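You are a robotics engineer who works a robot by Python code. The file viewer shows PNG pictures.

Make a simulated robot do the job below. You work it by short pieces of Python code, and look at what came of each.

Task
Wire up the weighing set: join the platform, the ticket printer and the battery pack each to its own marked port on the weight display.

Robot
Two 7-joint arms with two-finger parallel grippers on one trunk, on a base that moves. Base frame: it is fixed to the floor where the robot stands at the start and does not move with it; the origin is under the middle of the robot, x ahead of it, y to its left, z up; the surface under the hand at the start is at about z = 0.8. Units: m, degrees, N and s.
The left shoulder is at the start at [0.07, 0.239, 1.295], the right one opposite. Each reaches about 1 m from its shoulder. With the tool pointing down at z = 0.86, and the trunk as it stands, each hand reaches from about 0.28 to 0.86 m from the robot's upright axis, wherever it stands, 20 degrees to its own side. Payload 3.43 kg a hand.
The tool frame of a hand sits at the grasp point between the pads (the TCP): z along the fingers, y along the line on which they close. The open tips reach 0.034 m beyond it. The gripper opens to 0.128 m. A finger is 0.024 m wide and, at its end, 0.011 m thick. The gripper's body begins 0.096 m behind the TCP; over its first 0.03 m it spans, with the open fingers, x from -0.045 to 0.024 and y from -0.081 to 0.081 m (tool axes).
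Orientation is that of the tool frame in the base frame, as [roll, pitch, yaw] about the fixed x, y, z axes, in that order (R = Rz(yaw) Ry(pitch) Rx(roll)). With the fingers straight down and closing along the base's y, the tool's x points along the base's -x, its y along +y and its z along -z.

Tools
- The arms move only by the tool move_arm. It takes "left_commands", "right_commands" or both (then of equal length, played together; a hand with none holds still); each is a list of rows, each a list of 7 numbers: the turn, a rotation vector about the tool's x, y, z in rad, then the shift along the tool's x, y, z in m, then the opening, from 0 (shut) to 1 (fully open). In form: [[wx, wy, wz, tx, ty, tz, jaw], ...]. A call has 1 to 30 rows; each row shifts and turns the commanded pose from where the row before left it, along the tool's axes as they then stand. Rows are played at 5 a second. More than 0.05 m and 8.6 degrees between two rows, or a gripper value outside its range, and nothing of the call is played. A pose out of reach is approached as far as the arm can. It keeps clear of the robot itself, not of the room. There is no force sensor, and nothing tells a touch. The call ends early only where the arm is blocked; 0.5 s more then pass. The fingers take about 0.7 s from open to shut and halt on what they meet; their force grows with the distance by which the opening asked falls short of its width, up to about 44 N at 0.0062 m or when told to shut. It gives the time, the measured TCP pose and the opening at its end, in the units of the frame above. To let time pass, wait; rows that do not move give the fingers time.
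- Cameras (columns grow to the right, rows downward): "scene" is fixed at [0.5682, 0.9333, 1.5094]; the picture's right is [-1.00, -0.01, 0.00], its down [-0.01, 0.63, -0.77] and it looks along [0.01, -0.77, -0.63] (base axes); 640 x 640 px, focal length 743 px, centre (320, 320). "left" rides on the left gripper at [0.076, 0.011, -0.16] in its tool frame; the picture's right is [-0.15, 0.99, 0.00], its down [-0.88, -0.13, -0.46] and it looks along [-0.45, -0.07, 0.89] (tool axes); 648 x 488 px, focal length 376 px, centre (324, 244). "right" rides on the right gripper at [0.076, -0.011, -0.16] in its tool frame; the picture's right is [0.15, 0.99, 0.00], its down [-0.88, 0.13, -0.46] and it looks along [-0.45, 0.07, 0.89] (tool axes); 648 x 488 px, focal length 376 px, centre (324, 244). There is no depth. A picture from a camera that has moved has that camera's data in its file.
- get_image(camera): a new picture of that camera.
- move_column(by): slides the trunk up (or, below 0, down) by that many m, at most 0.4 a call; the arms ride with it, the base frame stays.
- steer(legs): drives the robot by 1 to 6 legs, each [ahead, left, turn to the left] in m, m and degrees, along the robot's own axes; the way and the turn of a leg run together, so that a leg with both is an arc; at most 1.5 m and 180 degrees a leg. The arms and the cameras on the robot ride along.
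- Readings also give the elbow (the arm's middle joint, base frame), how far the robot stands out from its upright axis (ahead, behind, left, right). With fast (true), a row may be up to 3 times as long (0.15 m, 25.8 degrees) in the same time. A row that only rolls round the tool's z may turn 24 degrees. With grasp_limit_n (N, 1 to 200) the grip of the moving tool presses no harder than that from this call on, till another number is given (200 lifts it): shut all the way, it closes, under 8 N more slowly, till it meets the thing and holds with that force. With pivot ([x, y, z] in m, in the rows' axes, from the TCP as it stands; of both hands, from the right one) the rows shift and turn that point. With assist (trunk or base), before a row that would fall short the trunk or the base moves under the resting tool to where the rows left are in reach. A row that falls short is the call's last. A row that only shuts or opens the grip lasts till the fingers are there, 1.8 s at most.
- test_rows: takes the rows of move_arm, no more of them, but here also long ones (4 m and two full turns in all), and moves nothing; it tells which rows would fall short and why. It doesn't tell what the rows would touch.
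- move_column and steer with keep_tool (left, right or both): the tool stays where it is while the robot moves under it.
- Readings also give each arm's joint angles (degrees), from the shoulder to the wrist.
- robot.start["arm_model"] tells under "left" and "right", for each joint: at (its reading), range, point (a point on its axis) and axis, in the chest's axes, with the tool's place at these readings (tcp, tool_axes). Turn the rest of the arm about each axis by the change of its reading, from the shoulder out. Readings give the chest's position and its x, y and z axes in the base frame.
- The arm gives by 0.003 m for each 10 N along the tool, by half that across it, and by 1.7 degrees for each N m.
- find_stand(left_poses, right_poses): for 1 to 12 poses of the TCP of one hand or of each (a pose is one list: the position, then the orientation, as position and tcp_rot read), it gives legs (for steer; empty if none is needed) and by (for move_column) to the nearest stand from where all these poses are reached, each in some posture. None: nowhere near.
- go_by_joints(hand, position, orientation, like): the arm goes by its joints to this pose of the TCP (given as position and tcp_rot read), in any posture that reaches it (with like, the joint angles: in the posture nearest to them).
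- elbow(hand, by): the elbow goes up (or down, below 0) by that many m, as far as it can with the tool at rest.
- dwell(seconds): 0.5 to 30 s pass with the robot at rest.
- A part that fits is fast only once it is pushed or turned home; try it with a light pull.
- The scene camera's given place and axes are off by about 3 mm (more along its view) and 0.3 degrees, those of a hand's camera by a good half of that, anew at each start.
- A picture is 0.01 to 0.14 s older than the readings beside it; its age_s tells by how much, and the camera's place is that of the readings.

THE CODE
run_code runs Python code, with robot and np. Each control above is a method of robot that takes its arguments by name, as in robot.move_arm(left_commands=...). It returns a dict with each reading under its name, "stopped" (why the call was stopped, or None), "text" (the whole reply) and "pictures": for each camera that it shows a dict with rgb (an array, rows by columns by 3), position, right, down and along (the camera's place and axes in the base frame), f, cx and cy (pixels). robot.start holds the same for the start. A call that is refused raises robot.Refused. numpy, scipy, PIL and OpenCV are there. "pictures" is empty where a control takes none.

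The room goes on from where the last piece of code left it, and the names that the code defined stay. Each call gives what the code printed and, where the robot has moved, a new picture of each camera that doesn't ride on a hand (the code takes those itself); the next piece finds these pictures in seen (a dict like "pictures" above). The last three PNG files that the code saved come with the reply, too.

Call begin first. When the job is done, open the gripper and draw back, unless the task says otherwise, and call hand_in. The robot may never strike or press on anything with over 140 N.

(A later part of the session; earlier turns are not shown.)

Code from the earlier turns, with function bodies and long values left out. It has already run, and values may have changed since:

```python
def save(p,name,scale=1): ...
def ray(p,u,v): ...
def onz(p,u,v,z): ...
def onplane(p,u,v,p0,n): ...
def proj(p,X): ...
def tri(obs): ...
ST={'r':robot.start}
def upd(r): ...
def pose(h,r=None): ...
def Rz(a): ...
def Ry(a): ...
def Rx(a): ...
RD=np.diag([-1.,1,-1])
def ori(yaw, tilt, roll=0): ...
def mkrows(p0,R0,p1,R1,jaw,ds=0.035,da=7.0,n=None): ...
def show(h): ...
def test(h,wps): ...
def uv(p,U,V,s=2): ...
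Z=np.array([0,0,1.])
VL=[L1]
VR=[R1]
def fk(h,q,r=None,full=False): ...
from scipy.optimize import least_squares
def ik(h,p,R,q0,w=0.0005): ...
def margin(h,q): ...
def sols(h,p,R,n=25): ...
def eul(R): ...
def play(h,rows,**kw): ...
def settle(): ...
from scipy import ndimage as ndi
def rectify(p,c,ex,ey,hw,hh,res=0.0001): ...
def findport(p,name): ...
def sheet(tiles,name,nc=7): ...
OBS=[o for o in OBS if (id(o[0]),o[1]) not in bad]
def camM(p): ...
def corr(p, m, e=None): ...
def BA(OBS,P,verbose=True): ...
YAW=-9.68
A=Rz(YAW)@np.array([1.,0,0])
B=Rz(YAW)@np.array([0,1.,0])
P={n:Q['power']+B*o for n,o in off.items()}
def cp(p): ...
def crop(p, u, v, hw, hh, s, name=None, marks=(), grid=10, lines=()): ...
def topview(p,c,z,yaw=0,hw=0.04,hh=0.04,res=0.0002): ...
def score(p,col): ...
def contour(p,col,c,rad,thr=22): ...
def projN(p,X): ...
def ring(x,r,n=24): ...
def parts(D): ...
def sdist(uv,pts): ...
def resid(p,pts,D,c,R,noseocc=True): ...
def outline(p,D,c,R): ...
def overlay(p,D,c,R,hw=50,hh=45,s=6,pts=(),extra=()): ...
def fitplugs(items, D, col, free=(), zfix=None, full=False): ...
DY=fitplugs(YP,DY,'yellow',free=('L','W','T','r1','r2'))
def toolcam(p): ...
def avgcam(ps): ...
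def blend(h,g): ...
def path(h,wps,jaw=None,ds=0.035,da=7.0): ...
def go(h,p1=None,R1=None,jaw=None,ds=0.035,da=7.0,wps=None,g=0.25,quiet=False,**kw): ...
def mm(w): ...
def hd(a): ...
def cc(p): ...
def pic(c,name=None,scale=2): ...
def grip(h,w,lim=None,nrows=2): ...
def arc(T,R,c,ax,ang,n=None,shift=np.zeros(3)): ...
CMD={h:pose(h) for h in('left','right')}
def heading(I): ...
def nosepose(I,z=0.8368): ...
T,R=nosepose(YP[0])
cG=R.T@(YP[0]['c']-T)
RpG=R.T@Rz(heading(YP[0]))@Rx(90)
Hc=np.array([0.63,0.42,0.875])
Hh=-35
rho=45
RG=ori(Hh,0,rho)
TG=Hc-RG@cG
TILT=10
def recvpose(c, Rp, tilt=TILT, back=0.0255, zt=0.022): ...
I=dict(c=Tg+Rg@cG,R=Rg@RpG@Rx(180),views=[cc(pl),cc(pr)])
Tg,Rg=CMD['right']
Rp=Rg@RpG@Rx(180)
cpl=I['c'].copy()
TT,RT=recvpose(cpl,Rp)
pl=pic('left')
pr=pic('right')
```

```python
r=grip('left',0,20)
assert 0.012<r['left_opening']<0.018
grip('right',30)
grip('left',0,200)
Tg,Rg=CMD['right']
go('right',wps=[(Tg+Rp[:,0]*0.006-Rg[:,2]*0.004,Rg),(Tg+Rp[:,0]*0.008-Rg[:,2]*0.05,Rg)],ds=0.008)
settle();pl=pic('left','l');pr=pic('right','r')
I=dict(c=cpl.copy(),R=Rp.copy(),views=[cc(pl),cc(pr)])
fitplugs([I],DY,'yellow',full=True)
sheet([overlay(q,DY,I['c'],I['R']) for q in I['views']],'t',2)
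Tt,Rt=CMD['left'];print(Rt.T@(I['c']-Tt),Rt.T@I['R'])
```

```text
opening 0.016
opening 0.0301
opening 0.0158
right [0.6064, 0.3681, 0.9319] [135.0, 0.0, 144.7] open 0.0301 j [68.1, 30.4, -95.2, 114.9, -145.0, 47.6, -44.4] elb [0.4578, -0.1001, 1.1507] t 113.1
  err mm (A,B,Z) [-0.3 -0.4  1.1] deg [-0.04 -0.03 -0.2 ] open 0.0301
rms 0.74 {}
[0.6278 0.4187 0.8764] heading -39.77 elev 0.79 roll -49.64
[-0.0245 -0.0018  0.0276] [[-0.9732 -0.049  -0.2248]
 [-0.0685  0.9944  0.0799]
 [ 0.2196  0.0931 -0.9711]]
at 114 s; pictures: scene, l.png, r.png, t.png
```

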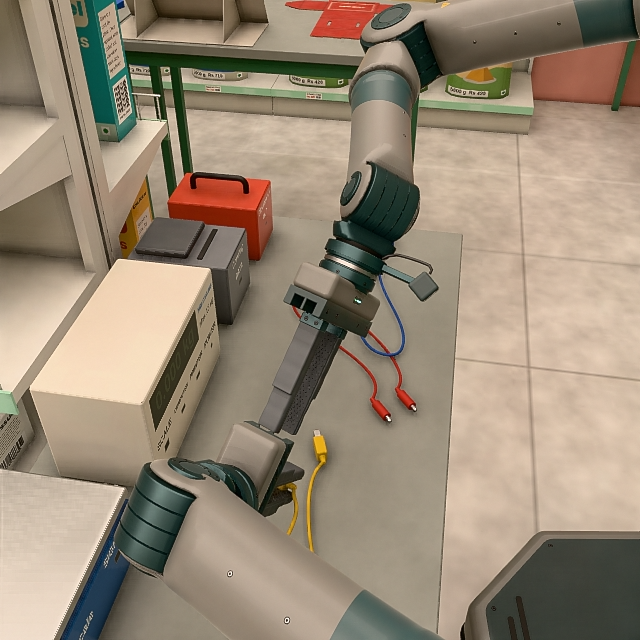

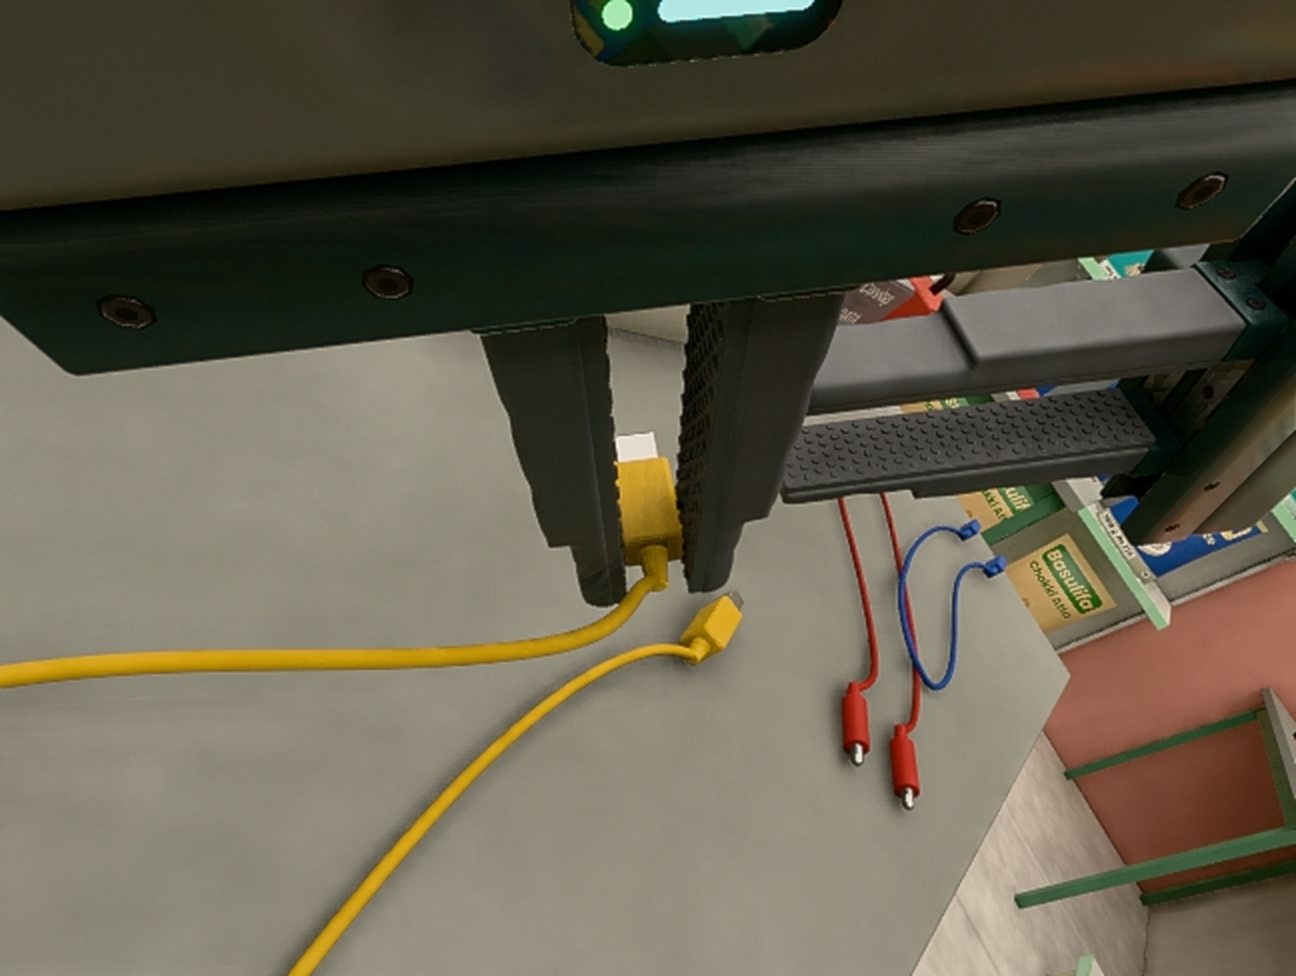

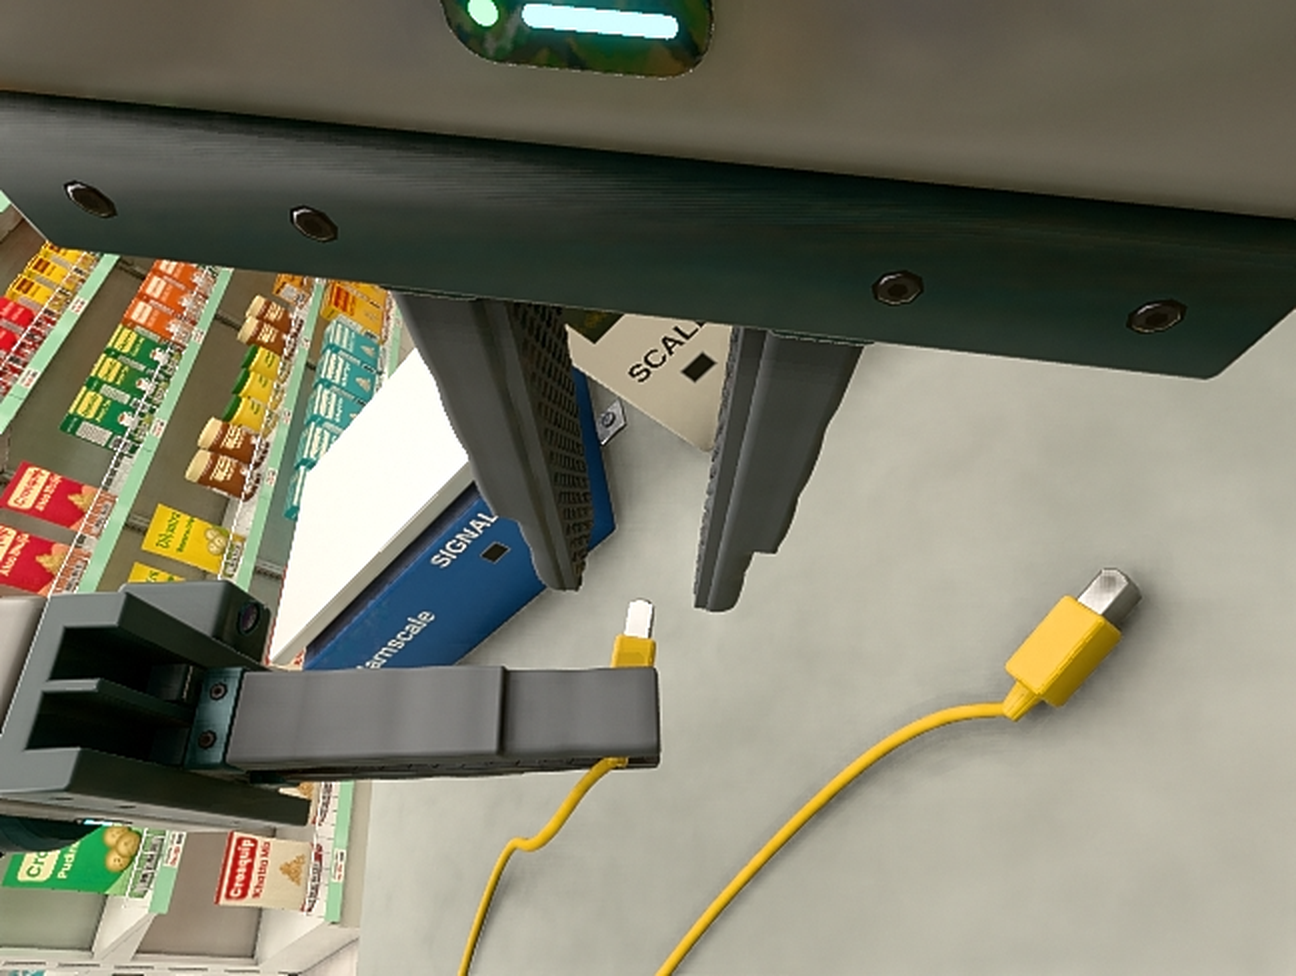

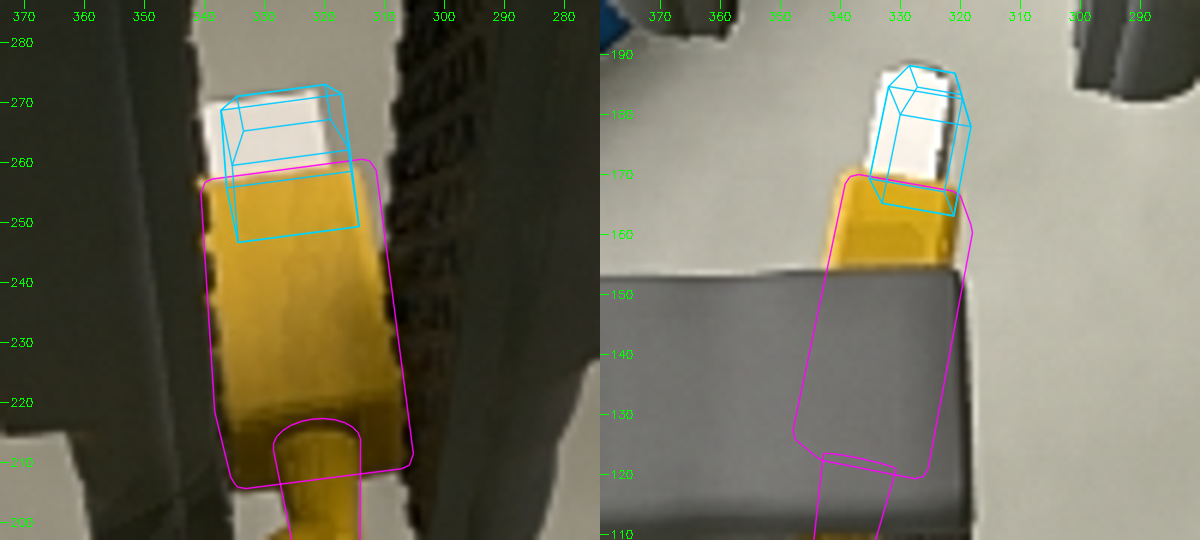

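```python
def fingerhulls(q,T,R,w):
    out=[]
    for s in(-1,1):
        X=np.array([[x,s*y,z] for x in(-0.0122,0.0122) for y,z in((w/2-0.0005,0.034),(w/2+0.011,0.034),(w/2+0.017,0.0),(w/2+0.018,-0.09),(w/2-0.0005,-0.09))])
        W=X@R.T+T
        if ((W-q['position'])@q['along']).min()>0.01: out.append(projN(q,W))
    return out
def snap(c,name=None):
    p=pic(c,name);q=cc(p) if c!='scene' else p
    q['hands']={h:(CMD[h][0].copy(),CMD[h][1].copy(),ST['r'][h+'_opening']) for h in CMD};q['raw']=p;return q
def inhand(x):
    # x = (x mm, y mm, z mm, tilt deg) -> plug origin and axes in tool frame
    return np.array(x[:3])*1e-3,(Ry(-x[3])@RD).T
def fithand(h,views,D,col,x0,sig=(3,0.7,3,4),margin=1.5):
    x=np.array(x0,float)
    def wp(q,x):
        T,R,_=q['hands'][h];c,Rp=inhand(x);return T+R@c,R@Rp
    for it in range(3):
        data=[]
        for q in views:
            c,R=wp(q,x);pts=contour(q,col,proj(q,c-R[:,0]*0.016),70)
            pts=pts[np.abs(resid(q,pts,D,c,R))<[5,2.5,1.5][it]]
            for hh,(T_,R_,w_) in q['hands'].items():
                for H in fingerhulls(q,T_,R_,w_): pts=pts[sdist(H,pts)>margin]
            if np.dot(c-q['position'],R[:,0])<0: pts=pts[sdist(projN(q,parts(D)[2]@R.T+c),pts)>1.5]
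            e=proj(q,c-R[:,0]*(D['L']+D['lr']+2)*1e-3);pts=pts[np.linalg.norm(pts-e,axis=1)>8]
            data.append((q,pts))
        f=lambda x:np.concatenate([resid(q,pts,D,*wp(q,x)) for q,pts in data]+[(x-x0)/sig])
        s=least_squares(f,x,loss='soft_l1',f_scale=0.5);x=s.x
    print('inhand',np.round(x,2),'rms',np.sqrt(np.mean(s.fun**2)).round(2),[len(d[1]) for d in data],'sd',np.round(np.sqrt(np.diag(np.linalg.inv(s.jac.T@s.jac))),2))
    sheet([overlay(q,D,*wp(q,x),hw=40,hh=45,pts=pts[::4]) for q,pts in data],'t',len(data))
    return x
c_,R_=Rt.T@(cpl-Tt),Rt.T@Rp;x0=np.r_[c_*1000,TILT];print(x0)
v=[snap('left'),snap('right')]
XH=fithand('left',v,DY,'yellow',x0)
```

```text
[-25.3279  -0.056   26.7563  10.    ]
inhand [-24.94   0.36  26.22   6.82] rms 0.76 [61, 54] sd [0.16 0.13 0.18 1.66]
at 114 s; pictures: t.png
```

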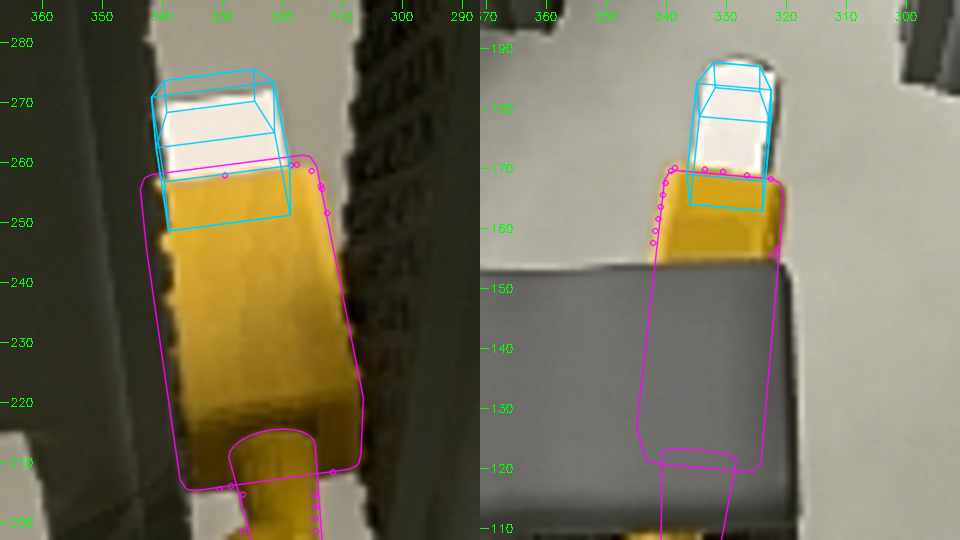

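```python
Tg,Rg=CMD['right']
go('right',wps=[(Tg+Rp[:,0]*0.05,Rg),(Tg+Rp[:,0]*0.05+Rg[:,2]*0.05,Rg)],ds=0.015,jaw=mm(30));settle();blend('right',0.3);blend('left',0.3)
v2=snap('right','r')
XH=fithand('left',[v[0],v2],DY,'yellow',x0)
```

```text
right [0.669, 0.3687, 0.8962] [135.0, 0.0, 144.7] open 0.0301 j [68.6, 27.5, -97.3, 101.2, -139.1, 37.7, -52.0] elb [0.4664, -0.0794, 1.151] t 116.3
  err mm (A,B,Z) [1.1 0.3 0.5] deg [-0.03 -0.02 -0.15] open 0.0301
inhand [-24.99   0.33  27.47   9.71] rms 0.57 [69, 95] sd [0.09 0.13 0.11 0.94]
at 117 s; pictures: scene, r.png, t.png
```

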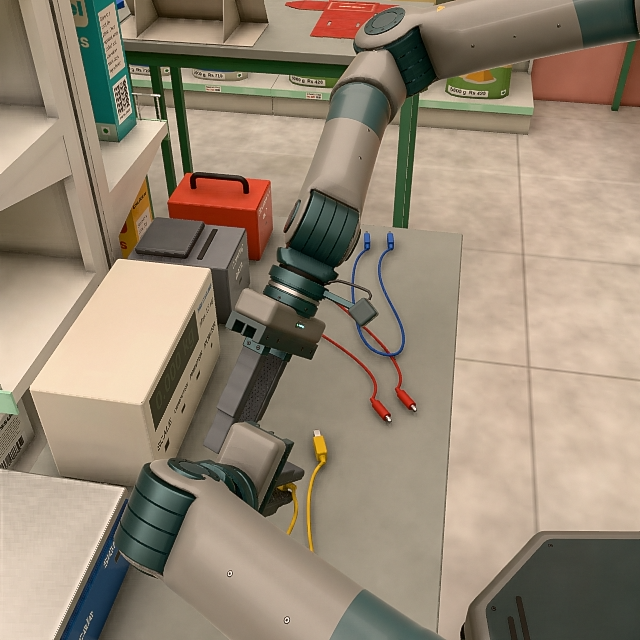

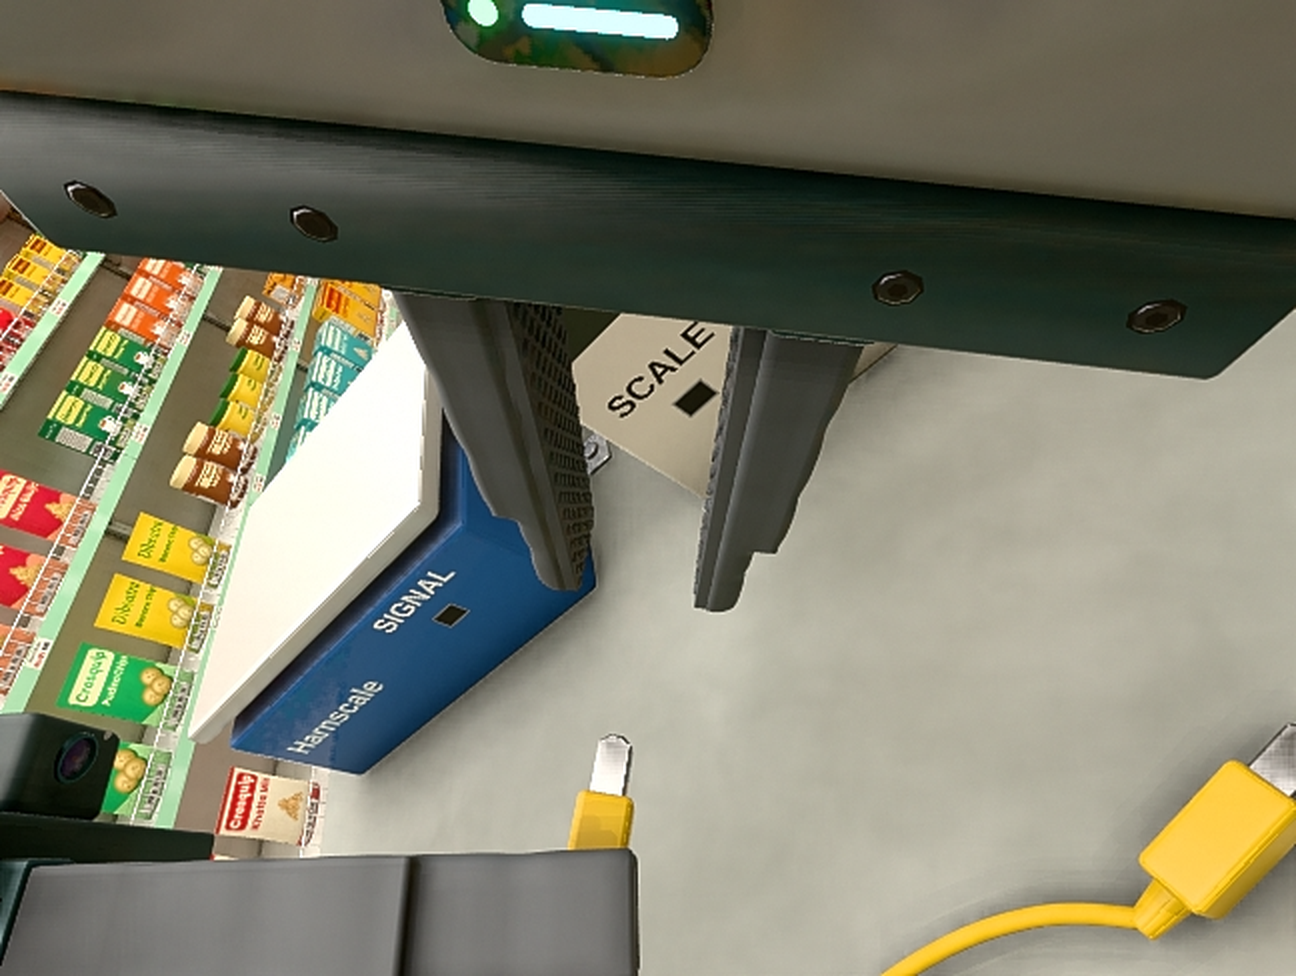

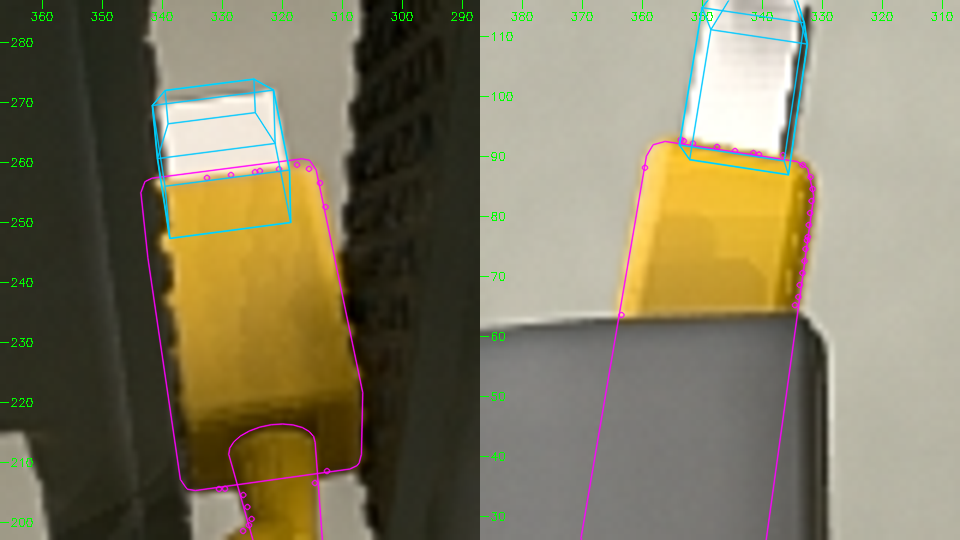

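```python
RPORT=Rz(YAW)
def toolfor(port,gap,X,D,d=(0,0)):
    # gap: nose tip to panel (m); d: offsets along B, Z
    c,Rp=inhand(X);R=RPORT@Rp.T
    return P[port]-A*(gap+D['nl']*1e-3)+B*d[0]+Z*d[1]-R@c,R
def obspose(port,side=-1,dB=0.125,dA=0.105,z=0.875,tilt=35,yaw=72):
    T=P[port]-A*dA+B*side*dB;T[2]=z;return T,ori(YAW-side*yaw,tilt)
XH=np.array([-25.0,0.3,27.3,10.0])
Tg,Rg=CMD['right']
To,Ro_=obspose('signal')
T1,R1=toolfor('signal',0.04,XH,DY)
wr=[(Tg-Rg[:,2]*0.08-A*0.03,Rg),(To-B*0.05+0.03*Z-0.02*A,Ro_)]
test('right',wr+[(To,Ro_)]);test('left',[(T1,R1),toolfor('signal',-0.015,XH,DY)])
```

```text
every row is in reach
every row is in reach
at 117 s; pictures: scene
```

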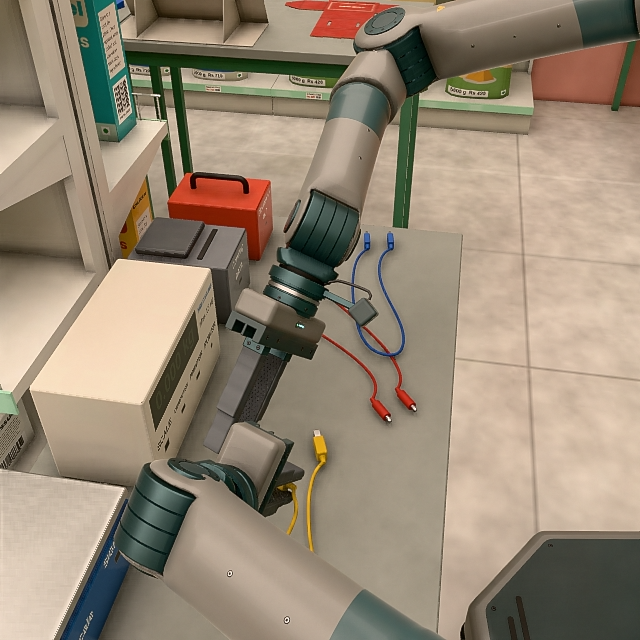

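```python
go('right',*wr[0],ds=0.02)
go('left',wps=[(T1+0.02*Z,R1),(T1,R1)],ds=0.012,da=4)
go('right',wps=[wr[1],(To,Ro_)],jaw=0,ds=0.02)
go('left',*toolfor('signal',0.014,XH,DY),ds=0.005);settle();blend('left',0.3);blend('right',0.3)
vl=snap('left','l');vr=snap('right','r')
```

```text
right [0.6059, 0.3274, 0.9519] [135.0, 0.0, 144.7] open 0.0301 j [70.7, 36.2, -95.4, 118.8, -141.5, 46.1, -46.5] elb [0.4425, -0.1353, 1.1739] t 118.5
  err mm (A,B,Z) [-0.4 -0.2 -0.6] deg [-0.02 -0.01 -0.08] open 0.0301
left [0.6999, 0.5183, 0.8677] [179.9, 9.9, 170.1] open 0.0158 j [75.3, 34.4, -97.1, 90.6, 69.1, -68.5, 51.3] elb [0.4609, 0.7831, 1.1983] t 122.0
  err mm (A,B,Z) [ 1.6 -0.4  0.4] deg [ 0.11  0.08 -0.2 ] open 0.0158
right [0.6544, 0.4003, 0.8755] [180.0, 35.0, -117.5] open 0.0 j [90.5, 13.0, -127.3, 95.4, -125.8, 22.9, -132.6] elb [0.5279, 0.0183, 1.275] t 126.2
  err mm (A,B,Z) [-0.7  0.4  0.5] deg [0.   0.   0.18] open 0.0
left [0.7235, 0.5144, 0.866] [-180.0, 9.9, 170.1] open 0.0158 j [75.7, 32.1, -96.4, 85.2, 70.9, -68.3, 47.7] elb [0.4638, 0.7675, 1.1937] t 127.8
  err mm (A,B,Z) [-0.4 -0.3 -1.3] deg [ 0.02  0.1  -0.22] open 0.0158
at 128 s; pictures: scene, l.png, r.png
```

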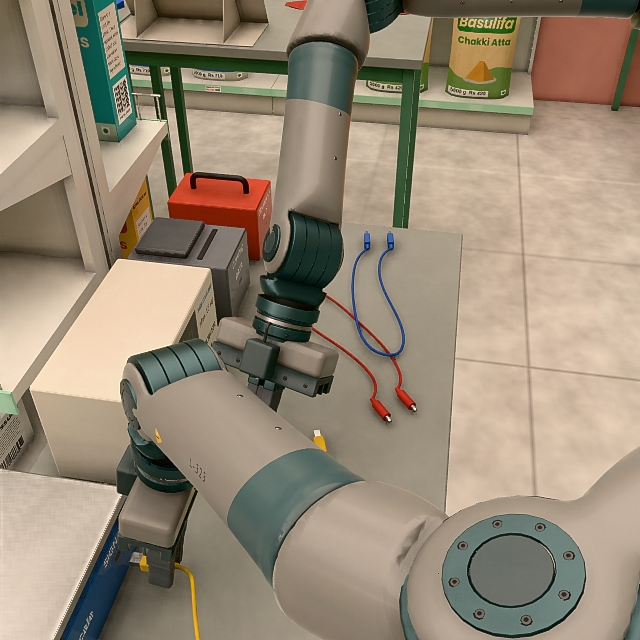

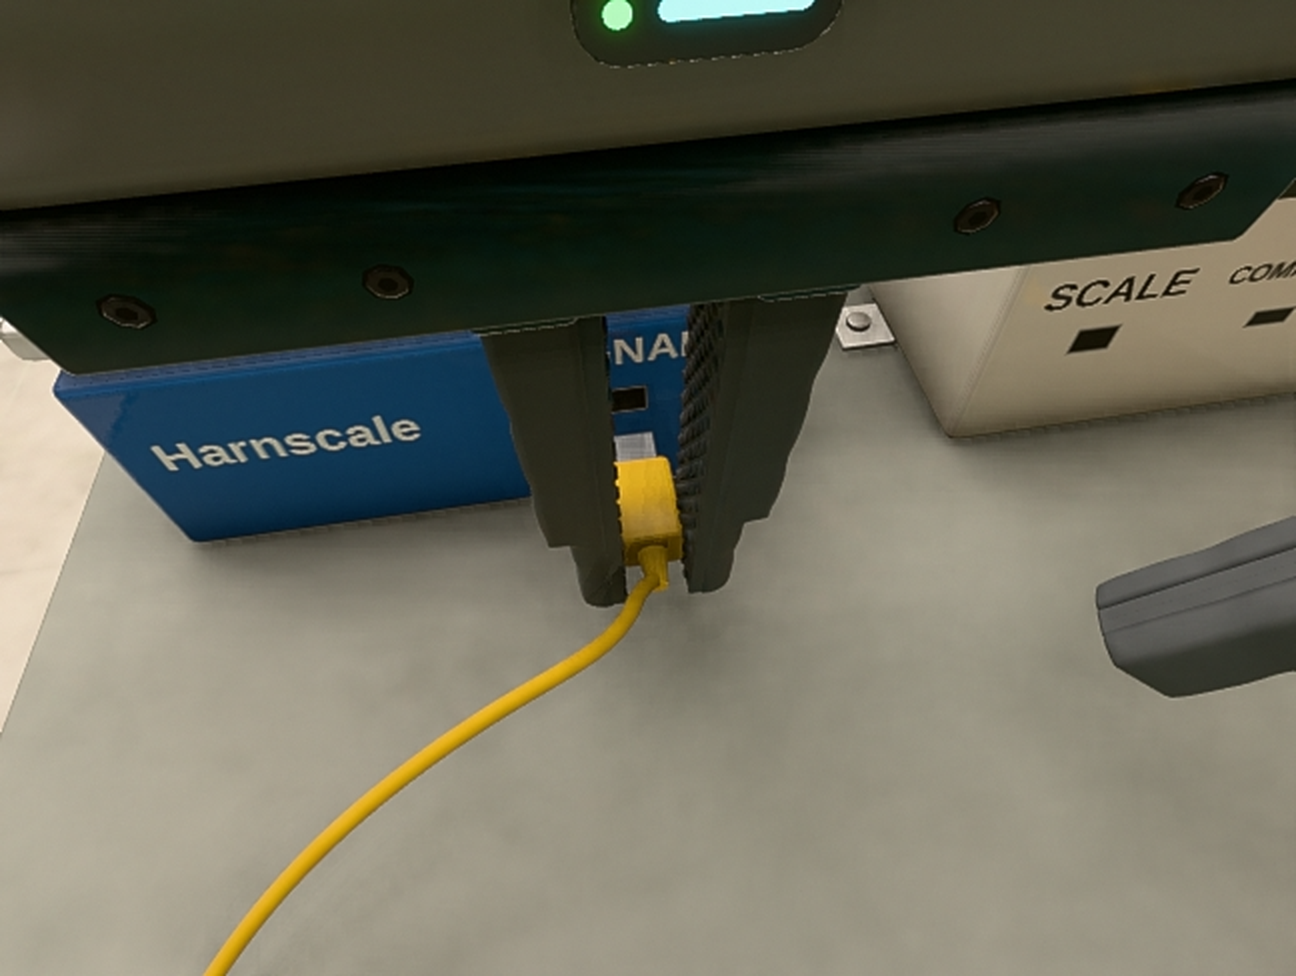

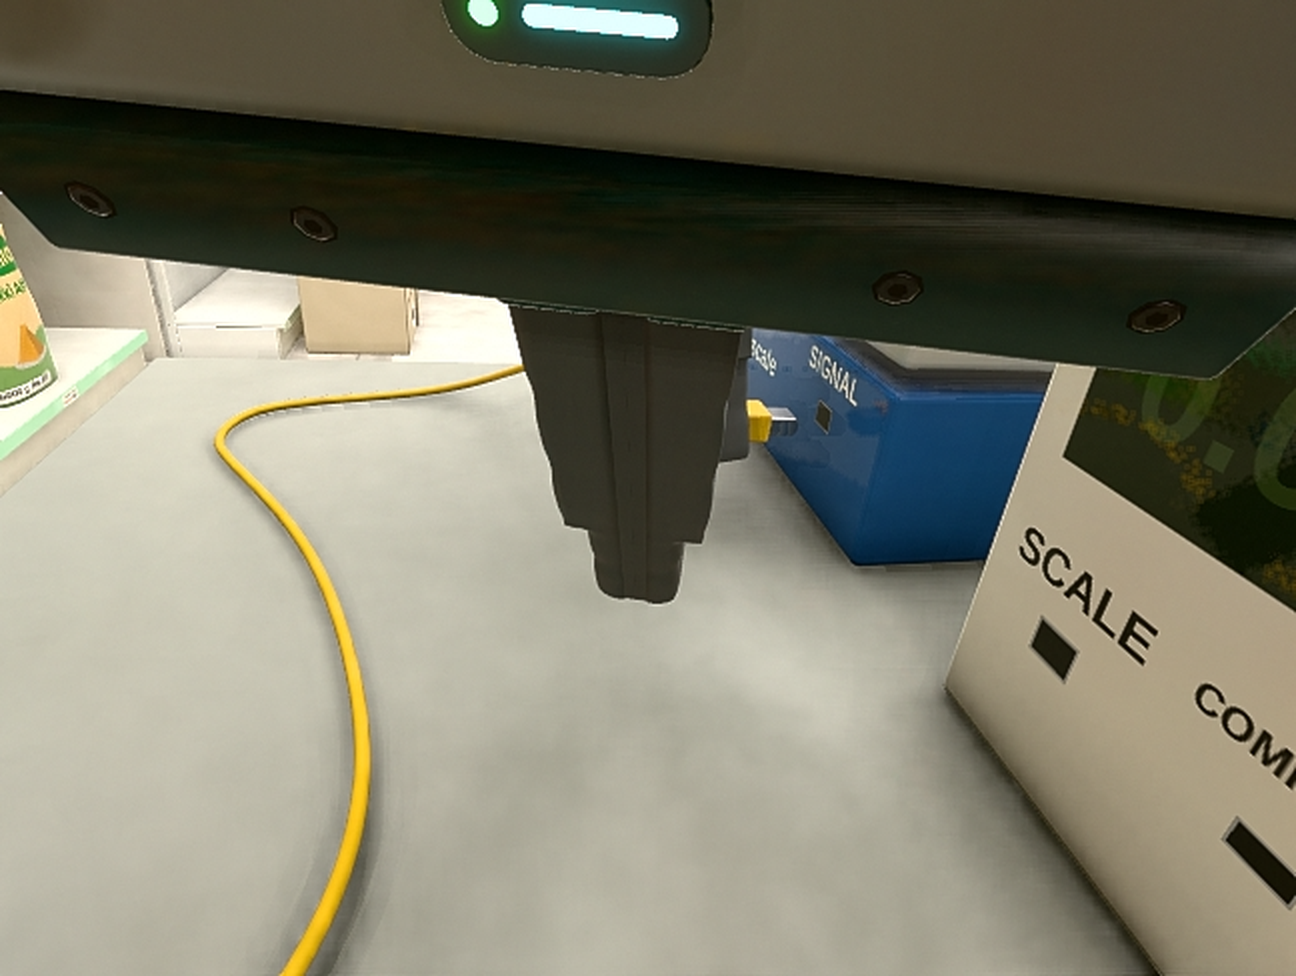

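```python
REF={}
for name,p in dict(signal=VL[4],scale=VL[5],printer=VR[3],power=VR[3],data=VR[2],out=VR[1],computer=VL[5]).items():
    u=[o[2] for o in OBS if o[0] is p and o[1]==name][0];q=cp(p);X=onplane(q,*u,P[name],A)
    REF[name]=rectify(q,X,-B,-Z,0.011,0.008,0.0002)[0].astype(float)
def locport(q,name,plug=None):
    im,xs,ys=rectify(q,P[name],-B,-Z,0.016,0.013,0.0002);im=im.astype(float)
    X=P[name][None,None]-xs[None,:,None]*B-ys[:,None,None]*Z;U=projN(q,X.reshape(-1,3));ok=np.ones(len(U),bool)
    for hh,(T_,R_,w_) in q['hands'].items():
        for H in fingerhulls(q,T_,R_,w_): ok&=sdist(H,U)>2.0
    if plug is not None:
        D,c,R=plug
        for x in parts(D): ok&=sdist(projN(q,x@R.T+c),U)>3
    ok=ok.reshape(im.shape[:2]);ref=ndi.gaussian_filter(REF[name].max(2),1.5);g=ndi.gaussian_filter(im.max(2),1.0)
    h,w=ref.shape;sc=np.full((51,51),-1.)
    for i in range(51):
        for j in range(51):
            m=ok[i:i+h,j:j+w]
            if m.mean()<0.3: continue
            a=g[i:i+h,j:j+w][m];b=ref[m];a=a-a.mean();b=b-b.mean();sc[i,j]=a@b/np.sqrt((a@a)*(b@b)+1e-9)
    i,j=np.unravel_index(sc.argmax(),sc.shape);di=dj=0
    if 0<i<50 and 0<j<50:
        di=0.5*(sc[i-1,j]-sc[i+1,j])/(sc[i-1,j]-2*sc[i,j]+sc[i+1,j]);dj=0.5*(sc[i,j-1]-sc[i,j+1])/(sc[i,j-1]-2*sc[i,j]+sc[i,j+1])
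    Xo=P[name]-B*(j+dj-25)*0.0002-Z*(i+di-25)*0.0002
    sh=proj(q,Xo)-proj(q,P[name]);q2=dict(q);q2['cx']=q['cx']+sh[0];q2['cy']=q['cy']+sh[1]
    print(q['cam'],name,'ncc',sc.max().round(2),'shift px',sh.round(2));return q2
PD=dict(signal=(12.8,8.8),scale=(12.8,8.8),printer=(12.8,5.4),data=(12.8,5.4),computer=(12.8,5.4),power=(6.2,),out=(6.2,))
def portlines(q,name):
    d=PD[name]
    if len(d)==2: X=[P[name]+B*a*d[0]/2e3+Z*b*d[1]/2e3 for a,b in((-1,-1),(-1,1),(1,1),(1,-1))]
    else: X=[P[name]+(B*np.cos(t)+Z*np.sin(t))*d[0]/2e3 for t in np.arange(16)*np.pi/8]
    u=projN(q,np.array(X));return [(u[i],u[(i+1)%len(u)],(0,255,0)) for i in range(len(u))]
def plugw(q,h,X):
    T,R,_=q['hands'][h];c,Rp=inhand(X);return T+R@c,R@Rp
def align(h,views,name,X,D,col,loc=True):
    c0,R0=plugw(views[0],h,X)
    qs=[locport(q,name,(D,c0,R0)) if loc else q for q in views]
    d=np.zeros(3);M=np.array([A,B,Z]).T
    own=[q for q in qs if q['cam']==h][0];ownraw=[q for q in views if q['cam']==h][0]
    # own view: the plug keeps its pixel place (in-hand fit), only the port shift matters
    uo=proj(ownraw,c0)
    for it in range(3):
        data=[];c=c0+M@d*1e-3
        for q,qr in zip(qs,views):
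            if q['cam']==h: continue
            pts=contour(q,col,proj(q,c-R0[:,0]*0.01),40);pts=pts[np.abs(resid(q,pts,D,c,R0))<[4,2.5,1.5][it]]
            for hh,(T_,R_,w_) in q['hands'].items():
                for H in fingerhulls(qr,T_,R_,w_): pts=pts[sdist(H,pts)>2]
            if np.dot(c-q['position'],R0[:,0])<0: pts=pts[sdist(projN(q,parts(D)[2]@R0.T+c),pts)>1.5]
            e=proj(q,c-R0[:,0]*(D['L']+D['lr']+2)*1e-3);pts=pts[np.linalg.norm(pts-e,axis=1)>8]
            data.append((q,pts))
        f=lambda d:np.concatenate([(proj(own,c0+M@d*1e-3)-uo)*4]+[resid(q,pts,D,c0+M@d*1e-3,R0)*0.7 for q,pts in data]+[d/1.2*0.5])
        d=least_squares(f,d,loss='soft_l1',f_scale=1.0).x
    c=c0+M@d*1e-3;tip=c+R0[:,0]*D['nl']*1e-3;e=M.T@(tip-P[name])*1000
    print('kin tip (A,B,Z)',(M.T@(c0+R0[:,0]*D['nl']*1e-3-P[name])*1000).round(2),'seen',e.round(2),'n',[len(x[1]) for x in data])
    tl=[]
    for q in qs:
        u=(proj(q,c)+proj(q,P[name]))/2;tl.append(crop(q,u[0],u[1],35,35,9,grid=0,lines=outline(q,D,c,R0)+portlines(q,name)))
    sheet(tl,'t',len(tl));return e,d,qs
e,d,qs=align('left',[vl,vr],'signal',XH,DY,'yellow')
```

```text
left signal ncc 0.99 shift px [ 0.28 -0.27]
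right signal ncc 0.95 shift px [0.05 0.56]
kin tip (A,B,Z) [-14.2   -0.22  -0.67] seen [-13.36  -0.46  -1.77] n [40]
at 128 s; pictures: t.png
```

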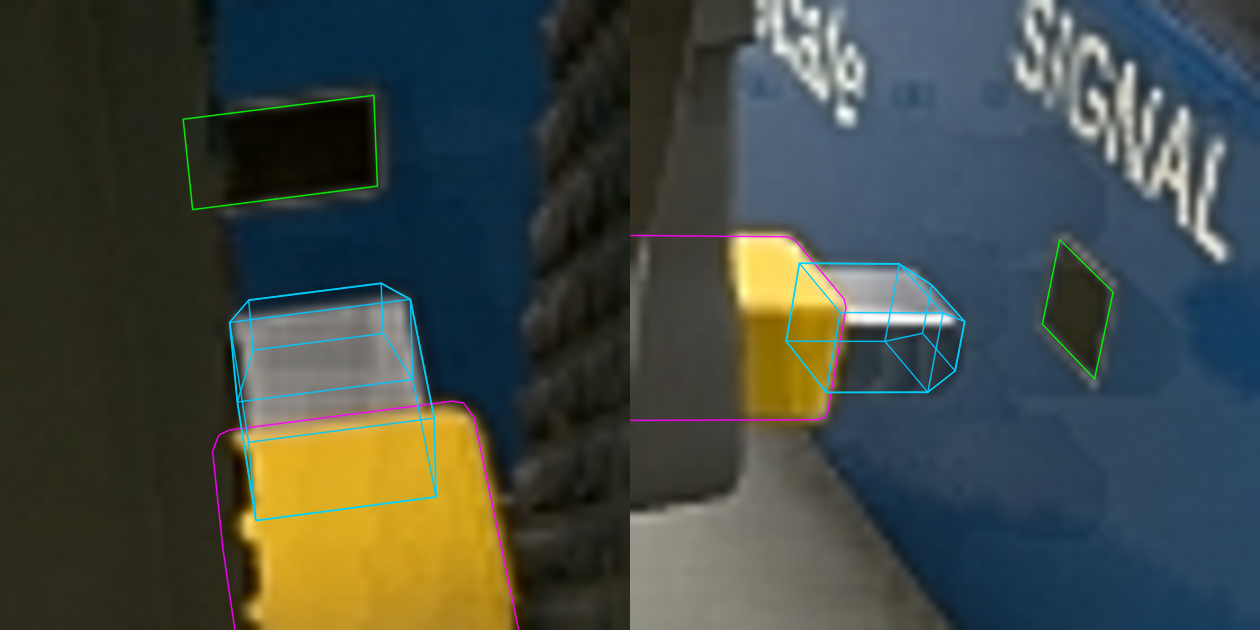

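```python
def rel(h,a=0,b=0,z=0,ds=0.002,**kw):
    T,R=CMD[h];return go(h,T+(A*a+B*b+Z*z)*1e-3,R,ds=ds,g=0,quiet=True,**kw)
rel('left',-e[0]-6.5,-e[1],-e[2]);settle()
vl=snap('left');vr=snap('right')
e,d,qs=align('left',[vl,vr],'signal',XH,DY,'yellow')
```

```text
err mm (A,B,Z) [-0.2 -0.4  0.1] deg [ 0.01  0.05 -0.19] open 0.0158
left signal ncc 0.97 shift px [-0.22 -0.84]
right signal ncc 0.92 shift px [0.1  0.65]
kin tip (A,B,Z) [-7.34  0.25  1.1 ] seen [-6.28  0.25  0.27] n [37]
at 130 s; pictures: scene, t.png
```

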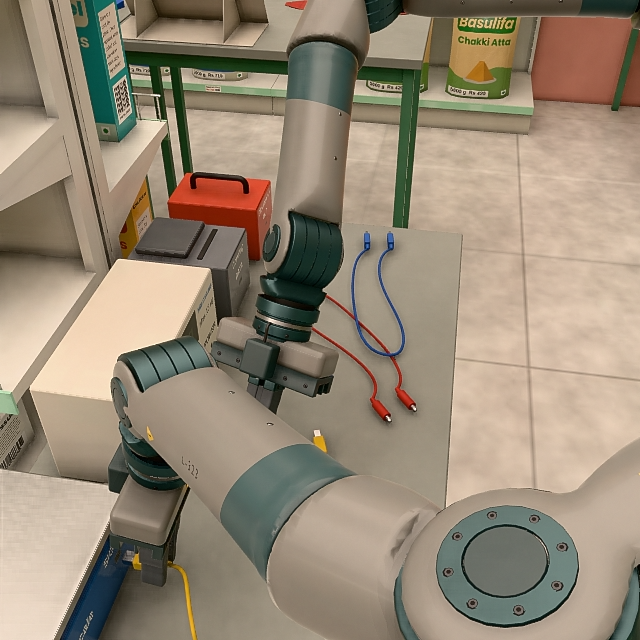

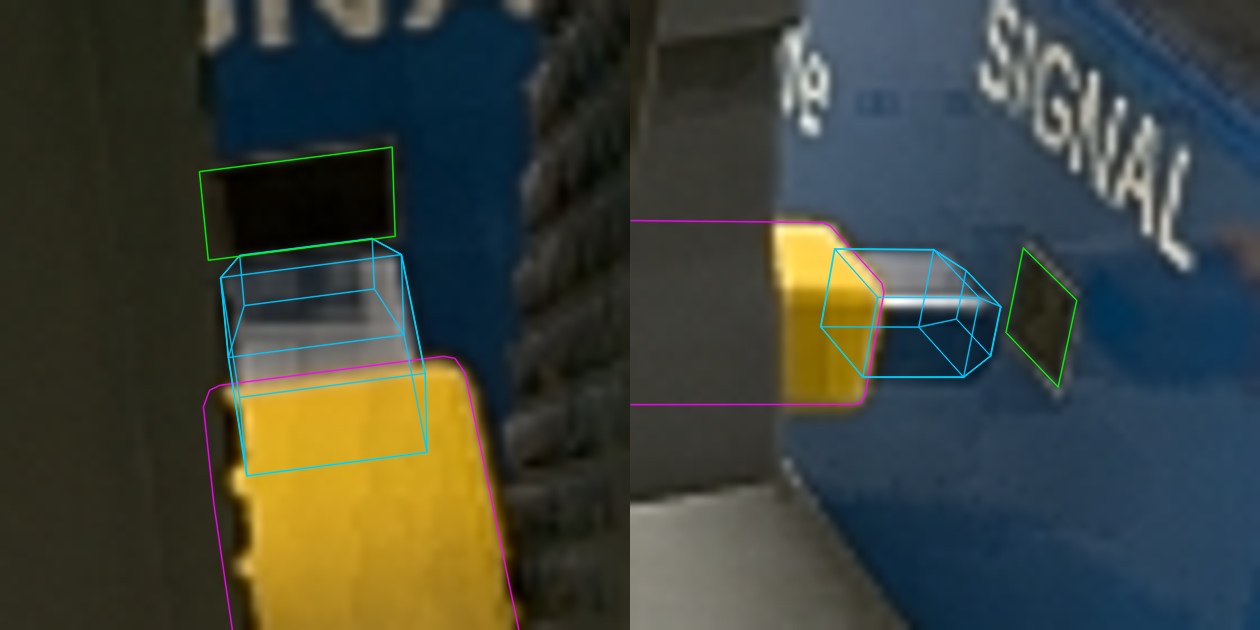

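```python
def depth(h,name,qs,D,col,X):
    o='right' if h=='left' else 'left'
    vo=snap(o);vs=snap(h);q=dict(vo);q0=[x for x in qs if x['cam']==o][0];q['cx'],q['cy']=q0['cx'],q0['cy']
    c0,R0=plugw(vo,h,X);best=None
    k0=(c0-P[name])@A*1000
    pts0=contour(q,col,proj(q,P[name]-A*0.01),40)
    for hh,(T_,R_,w_) in q['hands'].items():
        if hh!=h:
            for H in fingerhulls(vo,T_,R_,w_): pts0=pts0[sdist(H,pts0)>2]
    ks=np.arange(-22,3,0.1);sc=[]
    for k in ks:
        r=resid(q,pts0,D,P[name]+A*k*1e-3,RPORT);sc.append(np.exp(-r**2/0.5).sum()-(r>1).sum()*0.3)
    k=ks[int(np.argmax(sc))];c=P[name]+A*k*1e-3
    print('body front to panel: cmd %.1f seen %.1f'%(k0,k))
    u=proj(q,P[name]-A*0.008);a=crop(q,u[0],u[1],35,35,7,grid=0,lines=portlines(q,name)+[l for l in outline(q,D,c,RPORT) if l[2]==(255,0,255)])
    u=proj(vs,c0);b=crop(vs,u[0],u[1],35,35,7,grid=0)
    return k,np.vstack([a,b])
tl=[]
rel('left',-e[0]+4,-e[1]*0.7,-e[2]*0.7,ds=0.0015);k,t=depth('left','signal',qs,DY,'yellow',XH);tl.append(t)
if k>-10.5:
    rel('left',6,ds=0.0015);k,t=depth('left','signal',qs,DY,'yellow',XH);tl.append(t)
sheet(tl,'t',len(tl))
```

```text
err mm (A,B,Z) [-0.4  0.3 -0.6] deg [ 0.03  0.15 -0.19] open 0.0158
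body front to panel: cmd -10.1 seen -10.0
  err mm (A,B,Z) [-1.6  0.3  0.2] deg [ 0.24  0.22 -0.05] open 0.0158
body front to panel: cmd -4.1 seen -4.8
at 133 s; pictures: scene, t.png
```

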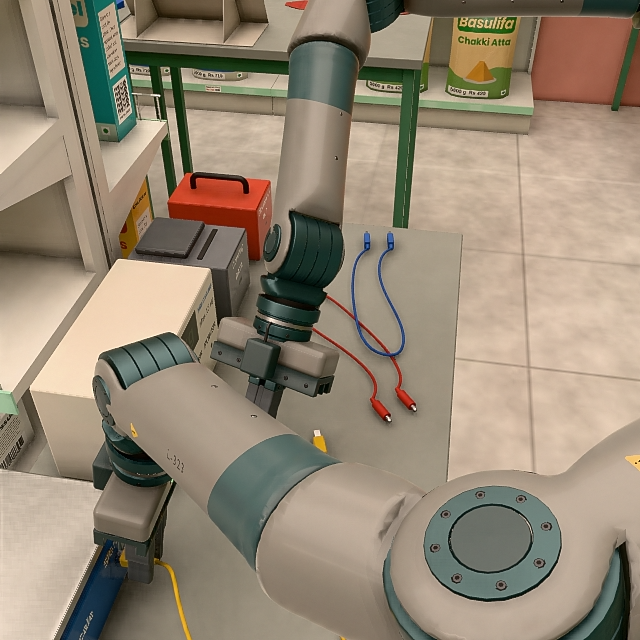

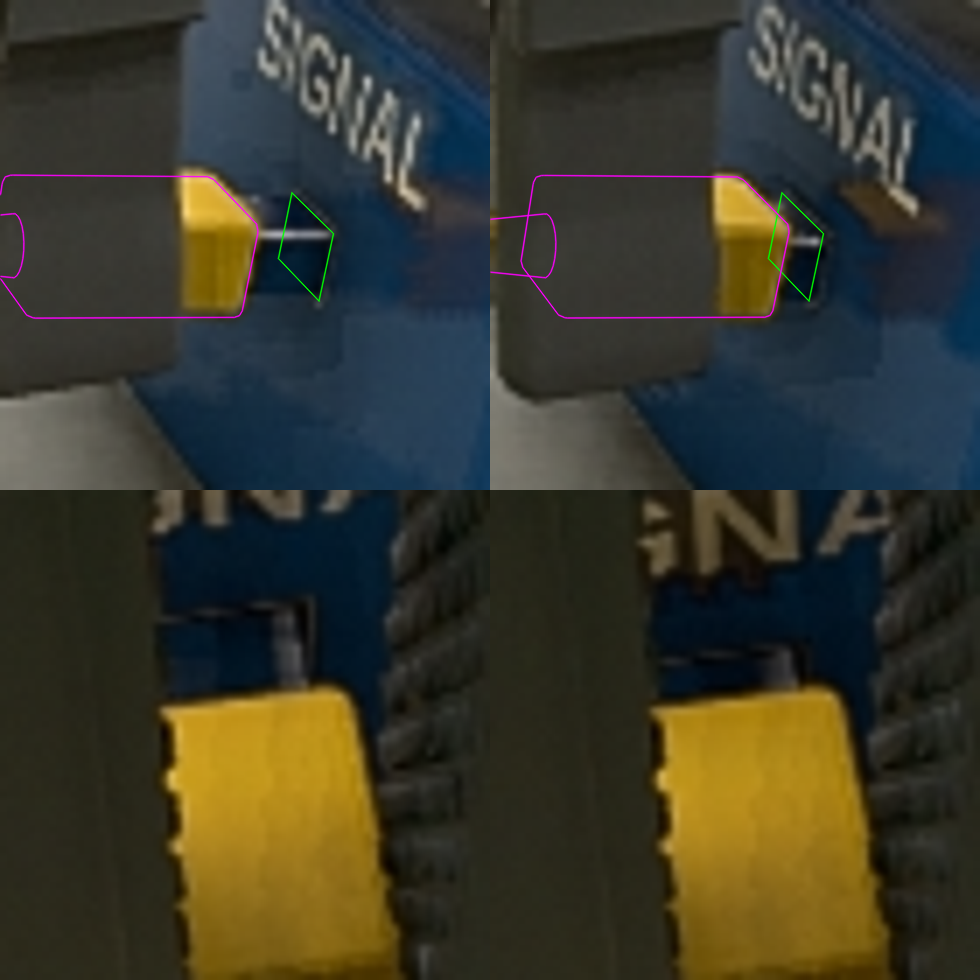

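```python
tl=[]
for s in(3,2,2):
    rel('left',s,ds=0.001);k,t=depth('left','signal',qs,DY,'yellow',XH);tl.append(t)
sheet(tl,'t',len(tl))
```

```text
err mm (A,B,Z) [-3.4 -0.1  0.9] deg [ 0.08  0.45 -0.19] open 0.0158
body front to panel: cmd -1.1 seen -3.3
  err mm (A,B,Z) [-1.5 -0.9  0.2] deg [ 0.16  0.33 -0.07] open 0.0158
body front to panel: cmd 0.9 seen -0.3
  err mm (A,B,Z) [-2.8 -1.2  0.5] deg [ 0.09  0.54 -0.19] open 0.0158
body front to panel: cmd 2.9 seen 0.9
at 135 s; pictures: scene, t.png
```

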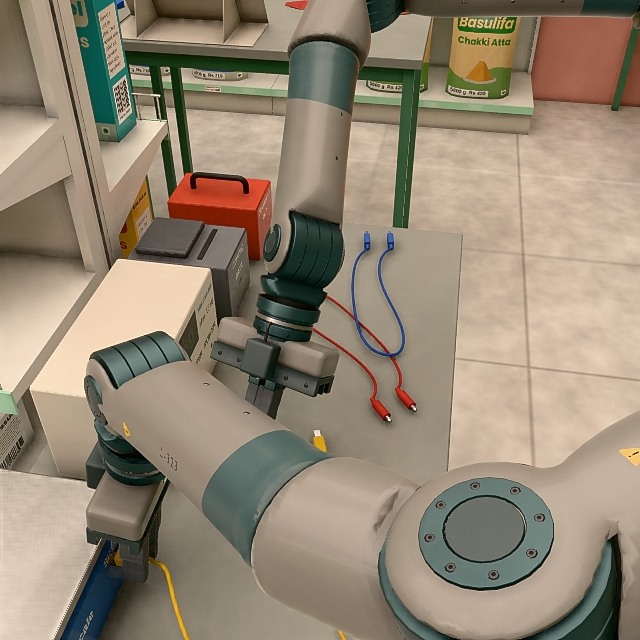

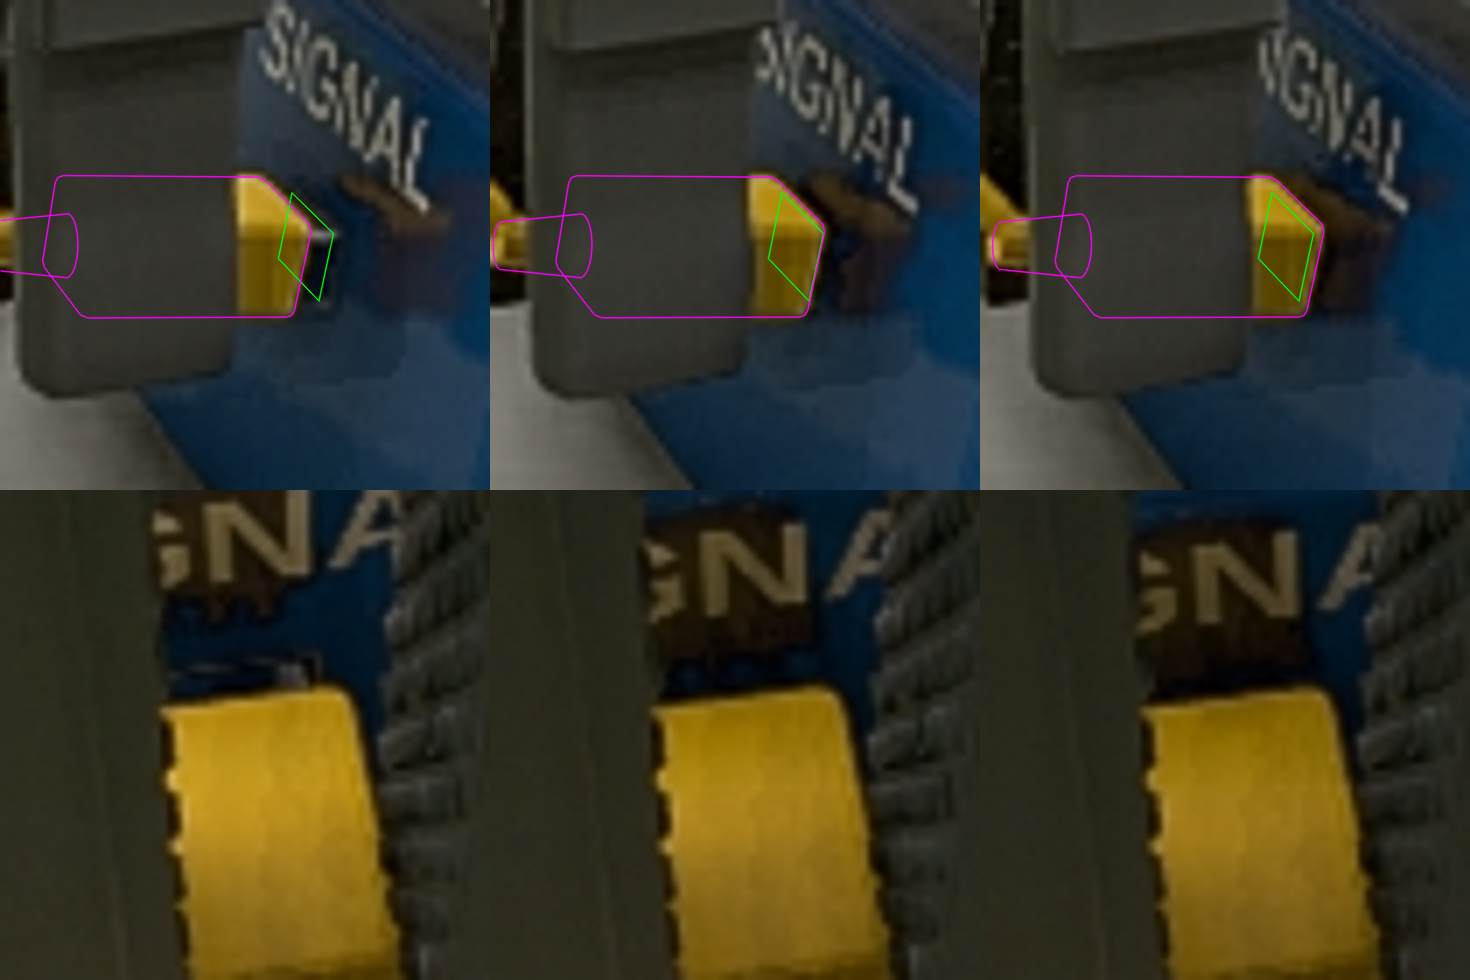

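```python
tl=[]
for s in(1.5,-3.6,-1.0):
    rel('left',s,ds=0.001);settle();k,t=depth('left','signal',qs,DY,'yellow',XH);tl.append(t)
sheet(tl,'t',len(tl))
```

```text
err mm (A,B,Z) [-4.3 -1.2  0.5] deg [ 0.09  0.54 -0.19] open 0.0158
body front to panel: cmd 4.4 seen 1.2
  err mm (A,B,Z) [-0.7 -1.3  0.4] deg [ 0.06  0.35 -0.09] open 0.0158
body front to panel: cmd 0.8 seen 0.7
  err mm (A,B,Z) [ 0.2 -1.3  0.3] deg [ 0.14  0.23 -0.07] open 0.0158
body front to panel: cmd -0.2 seen 0.7
at 139 s; pictures: scene, t.png
```

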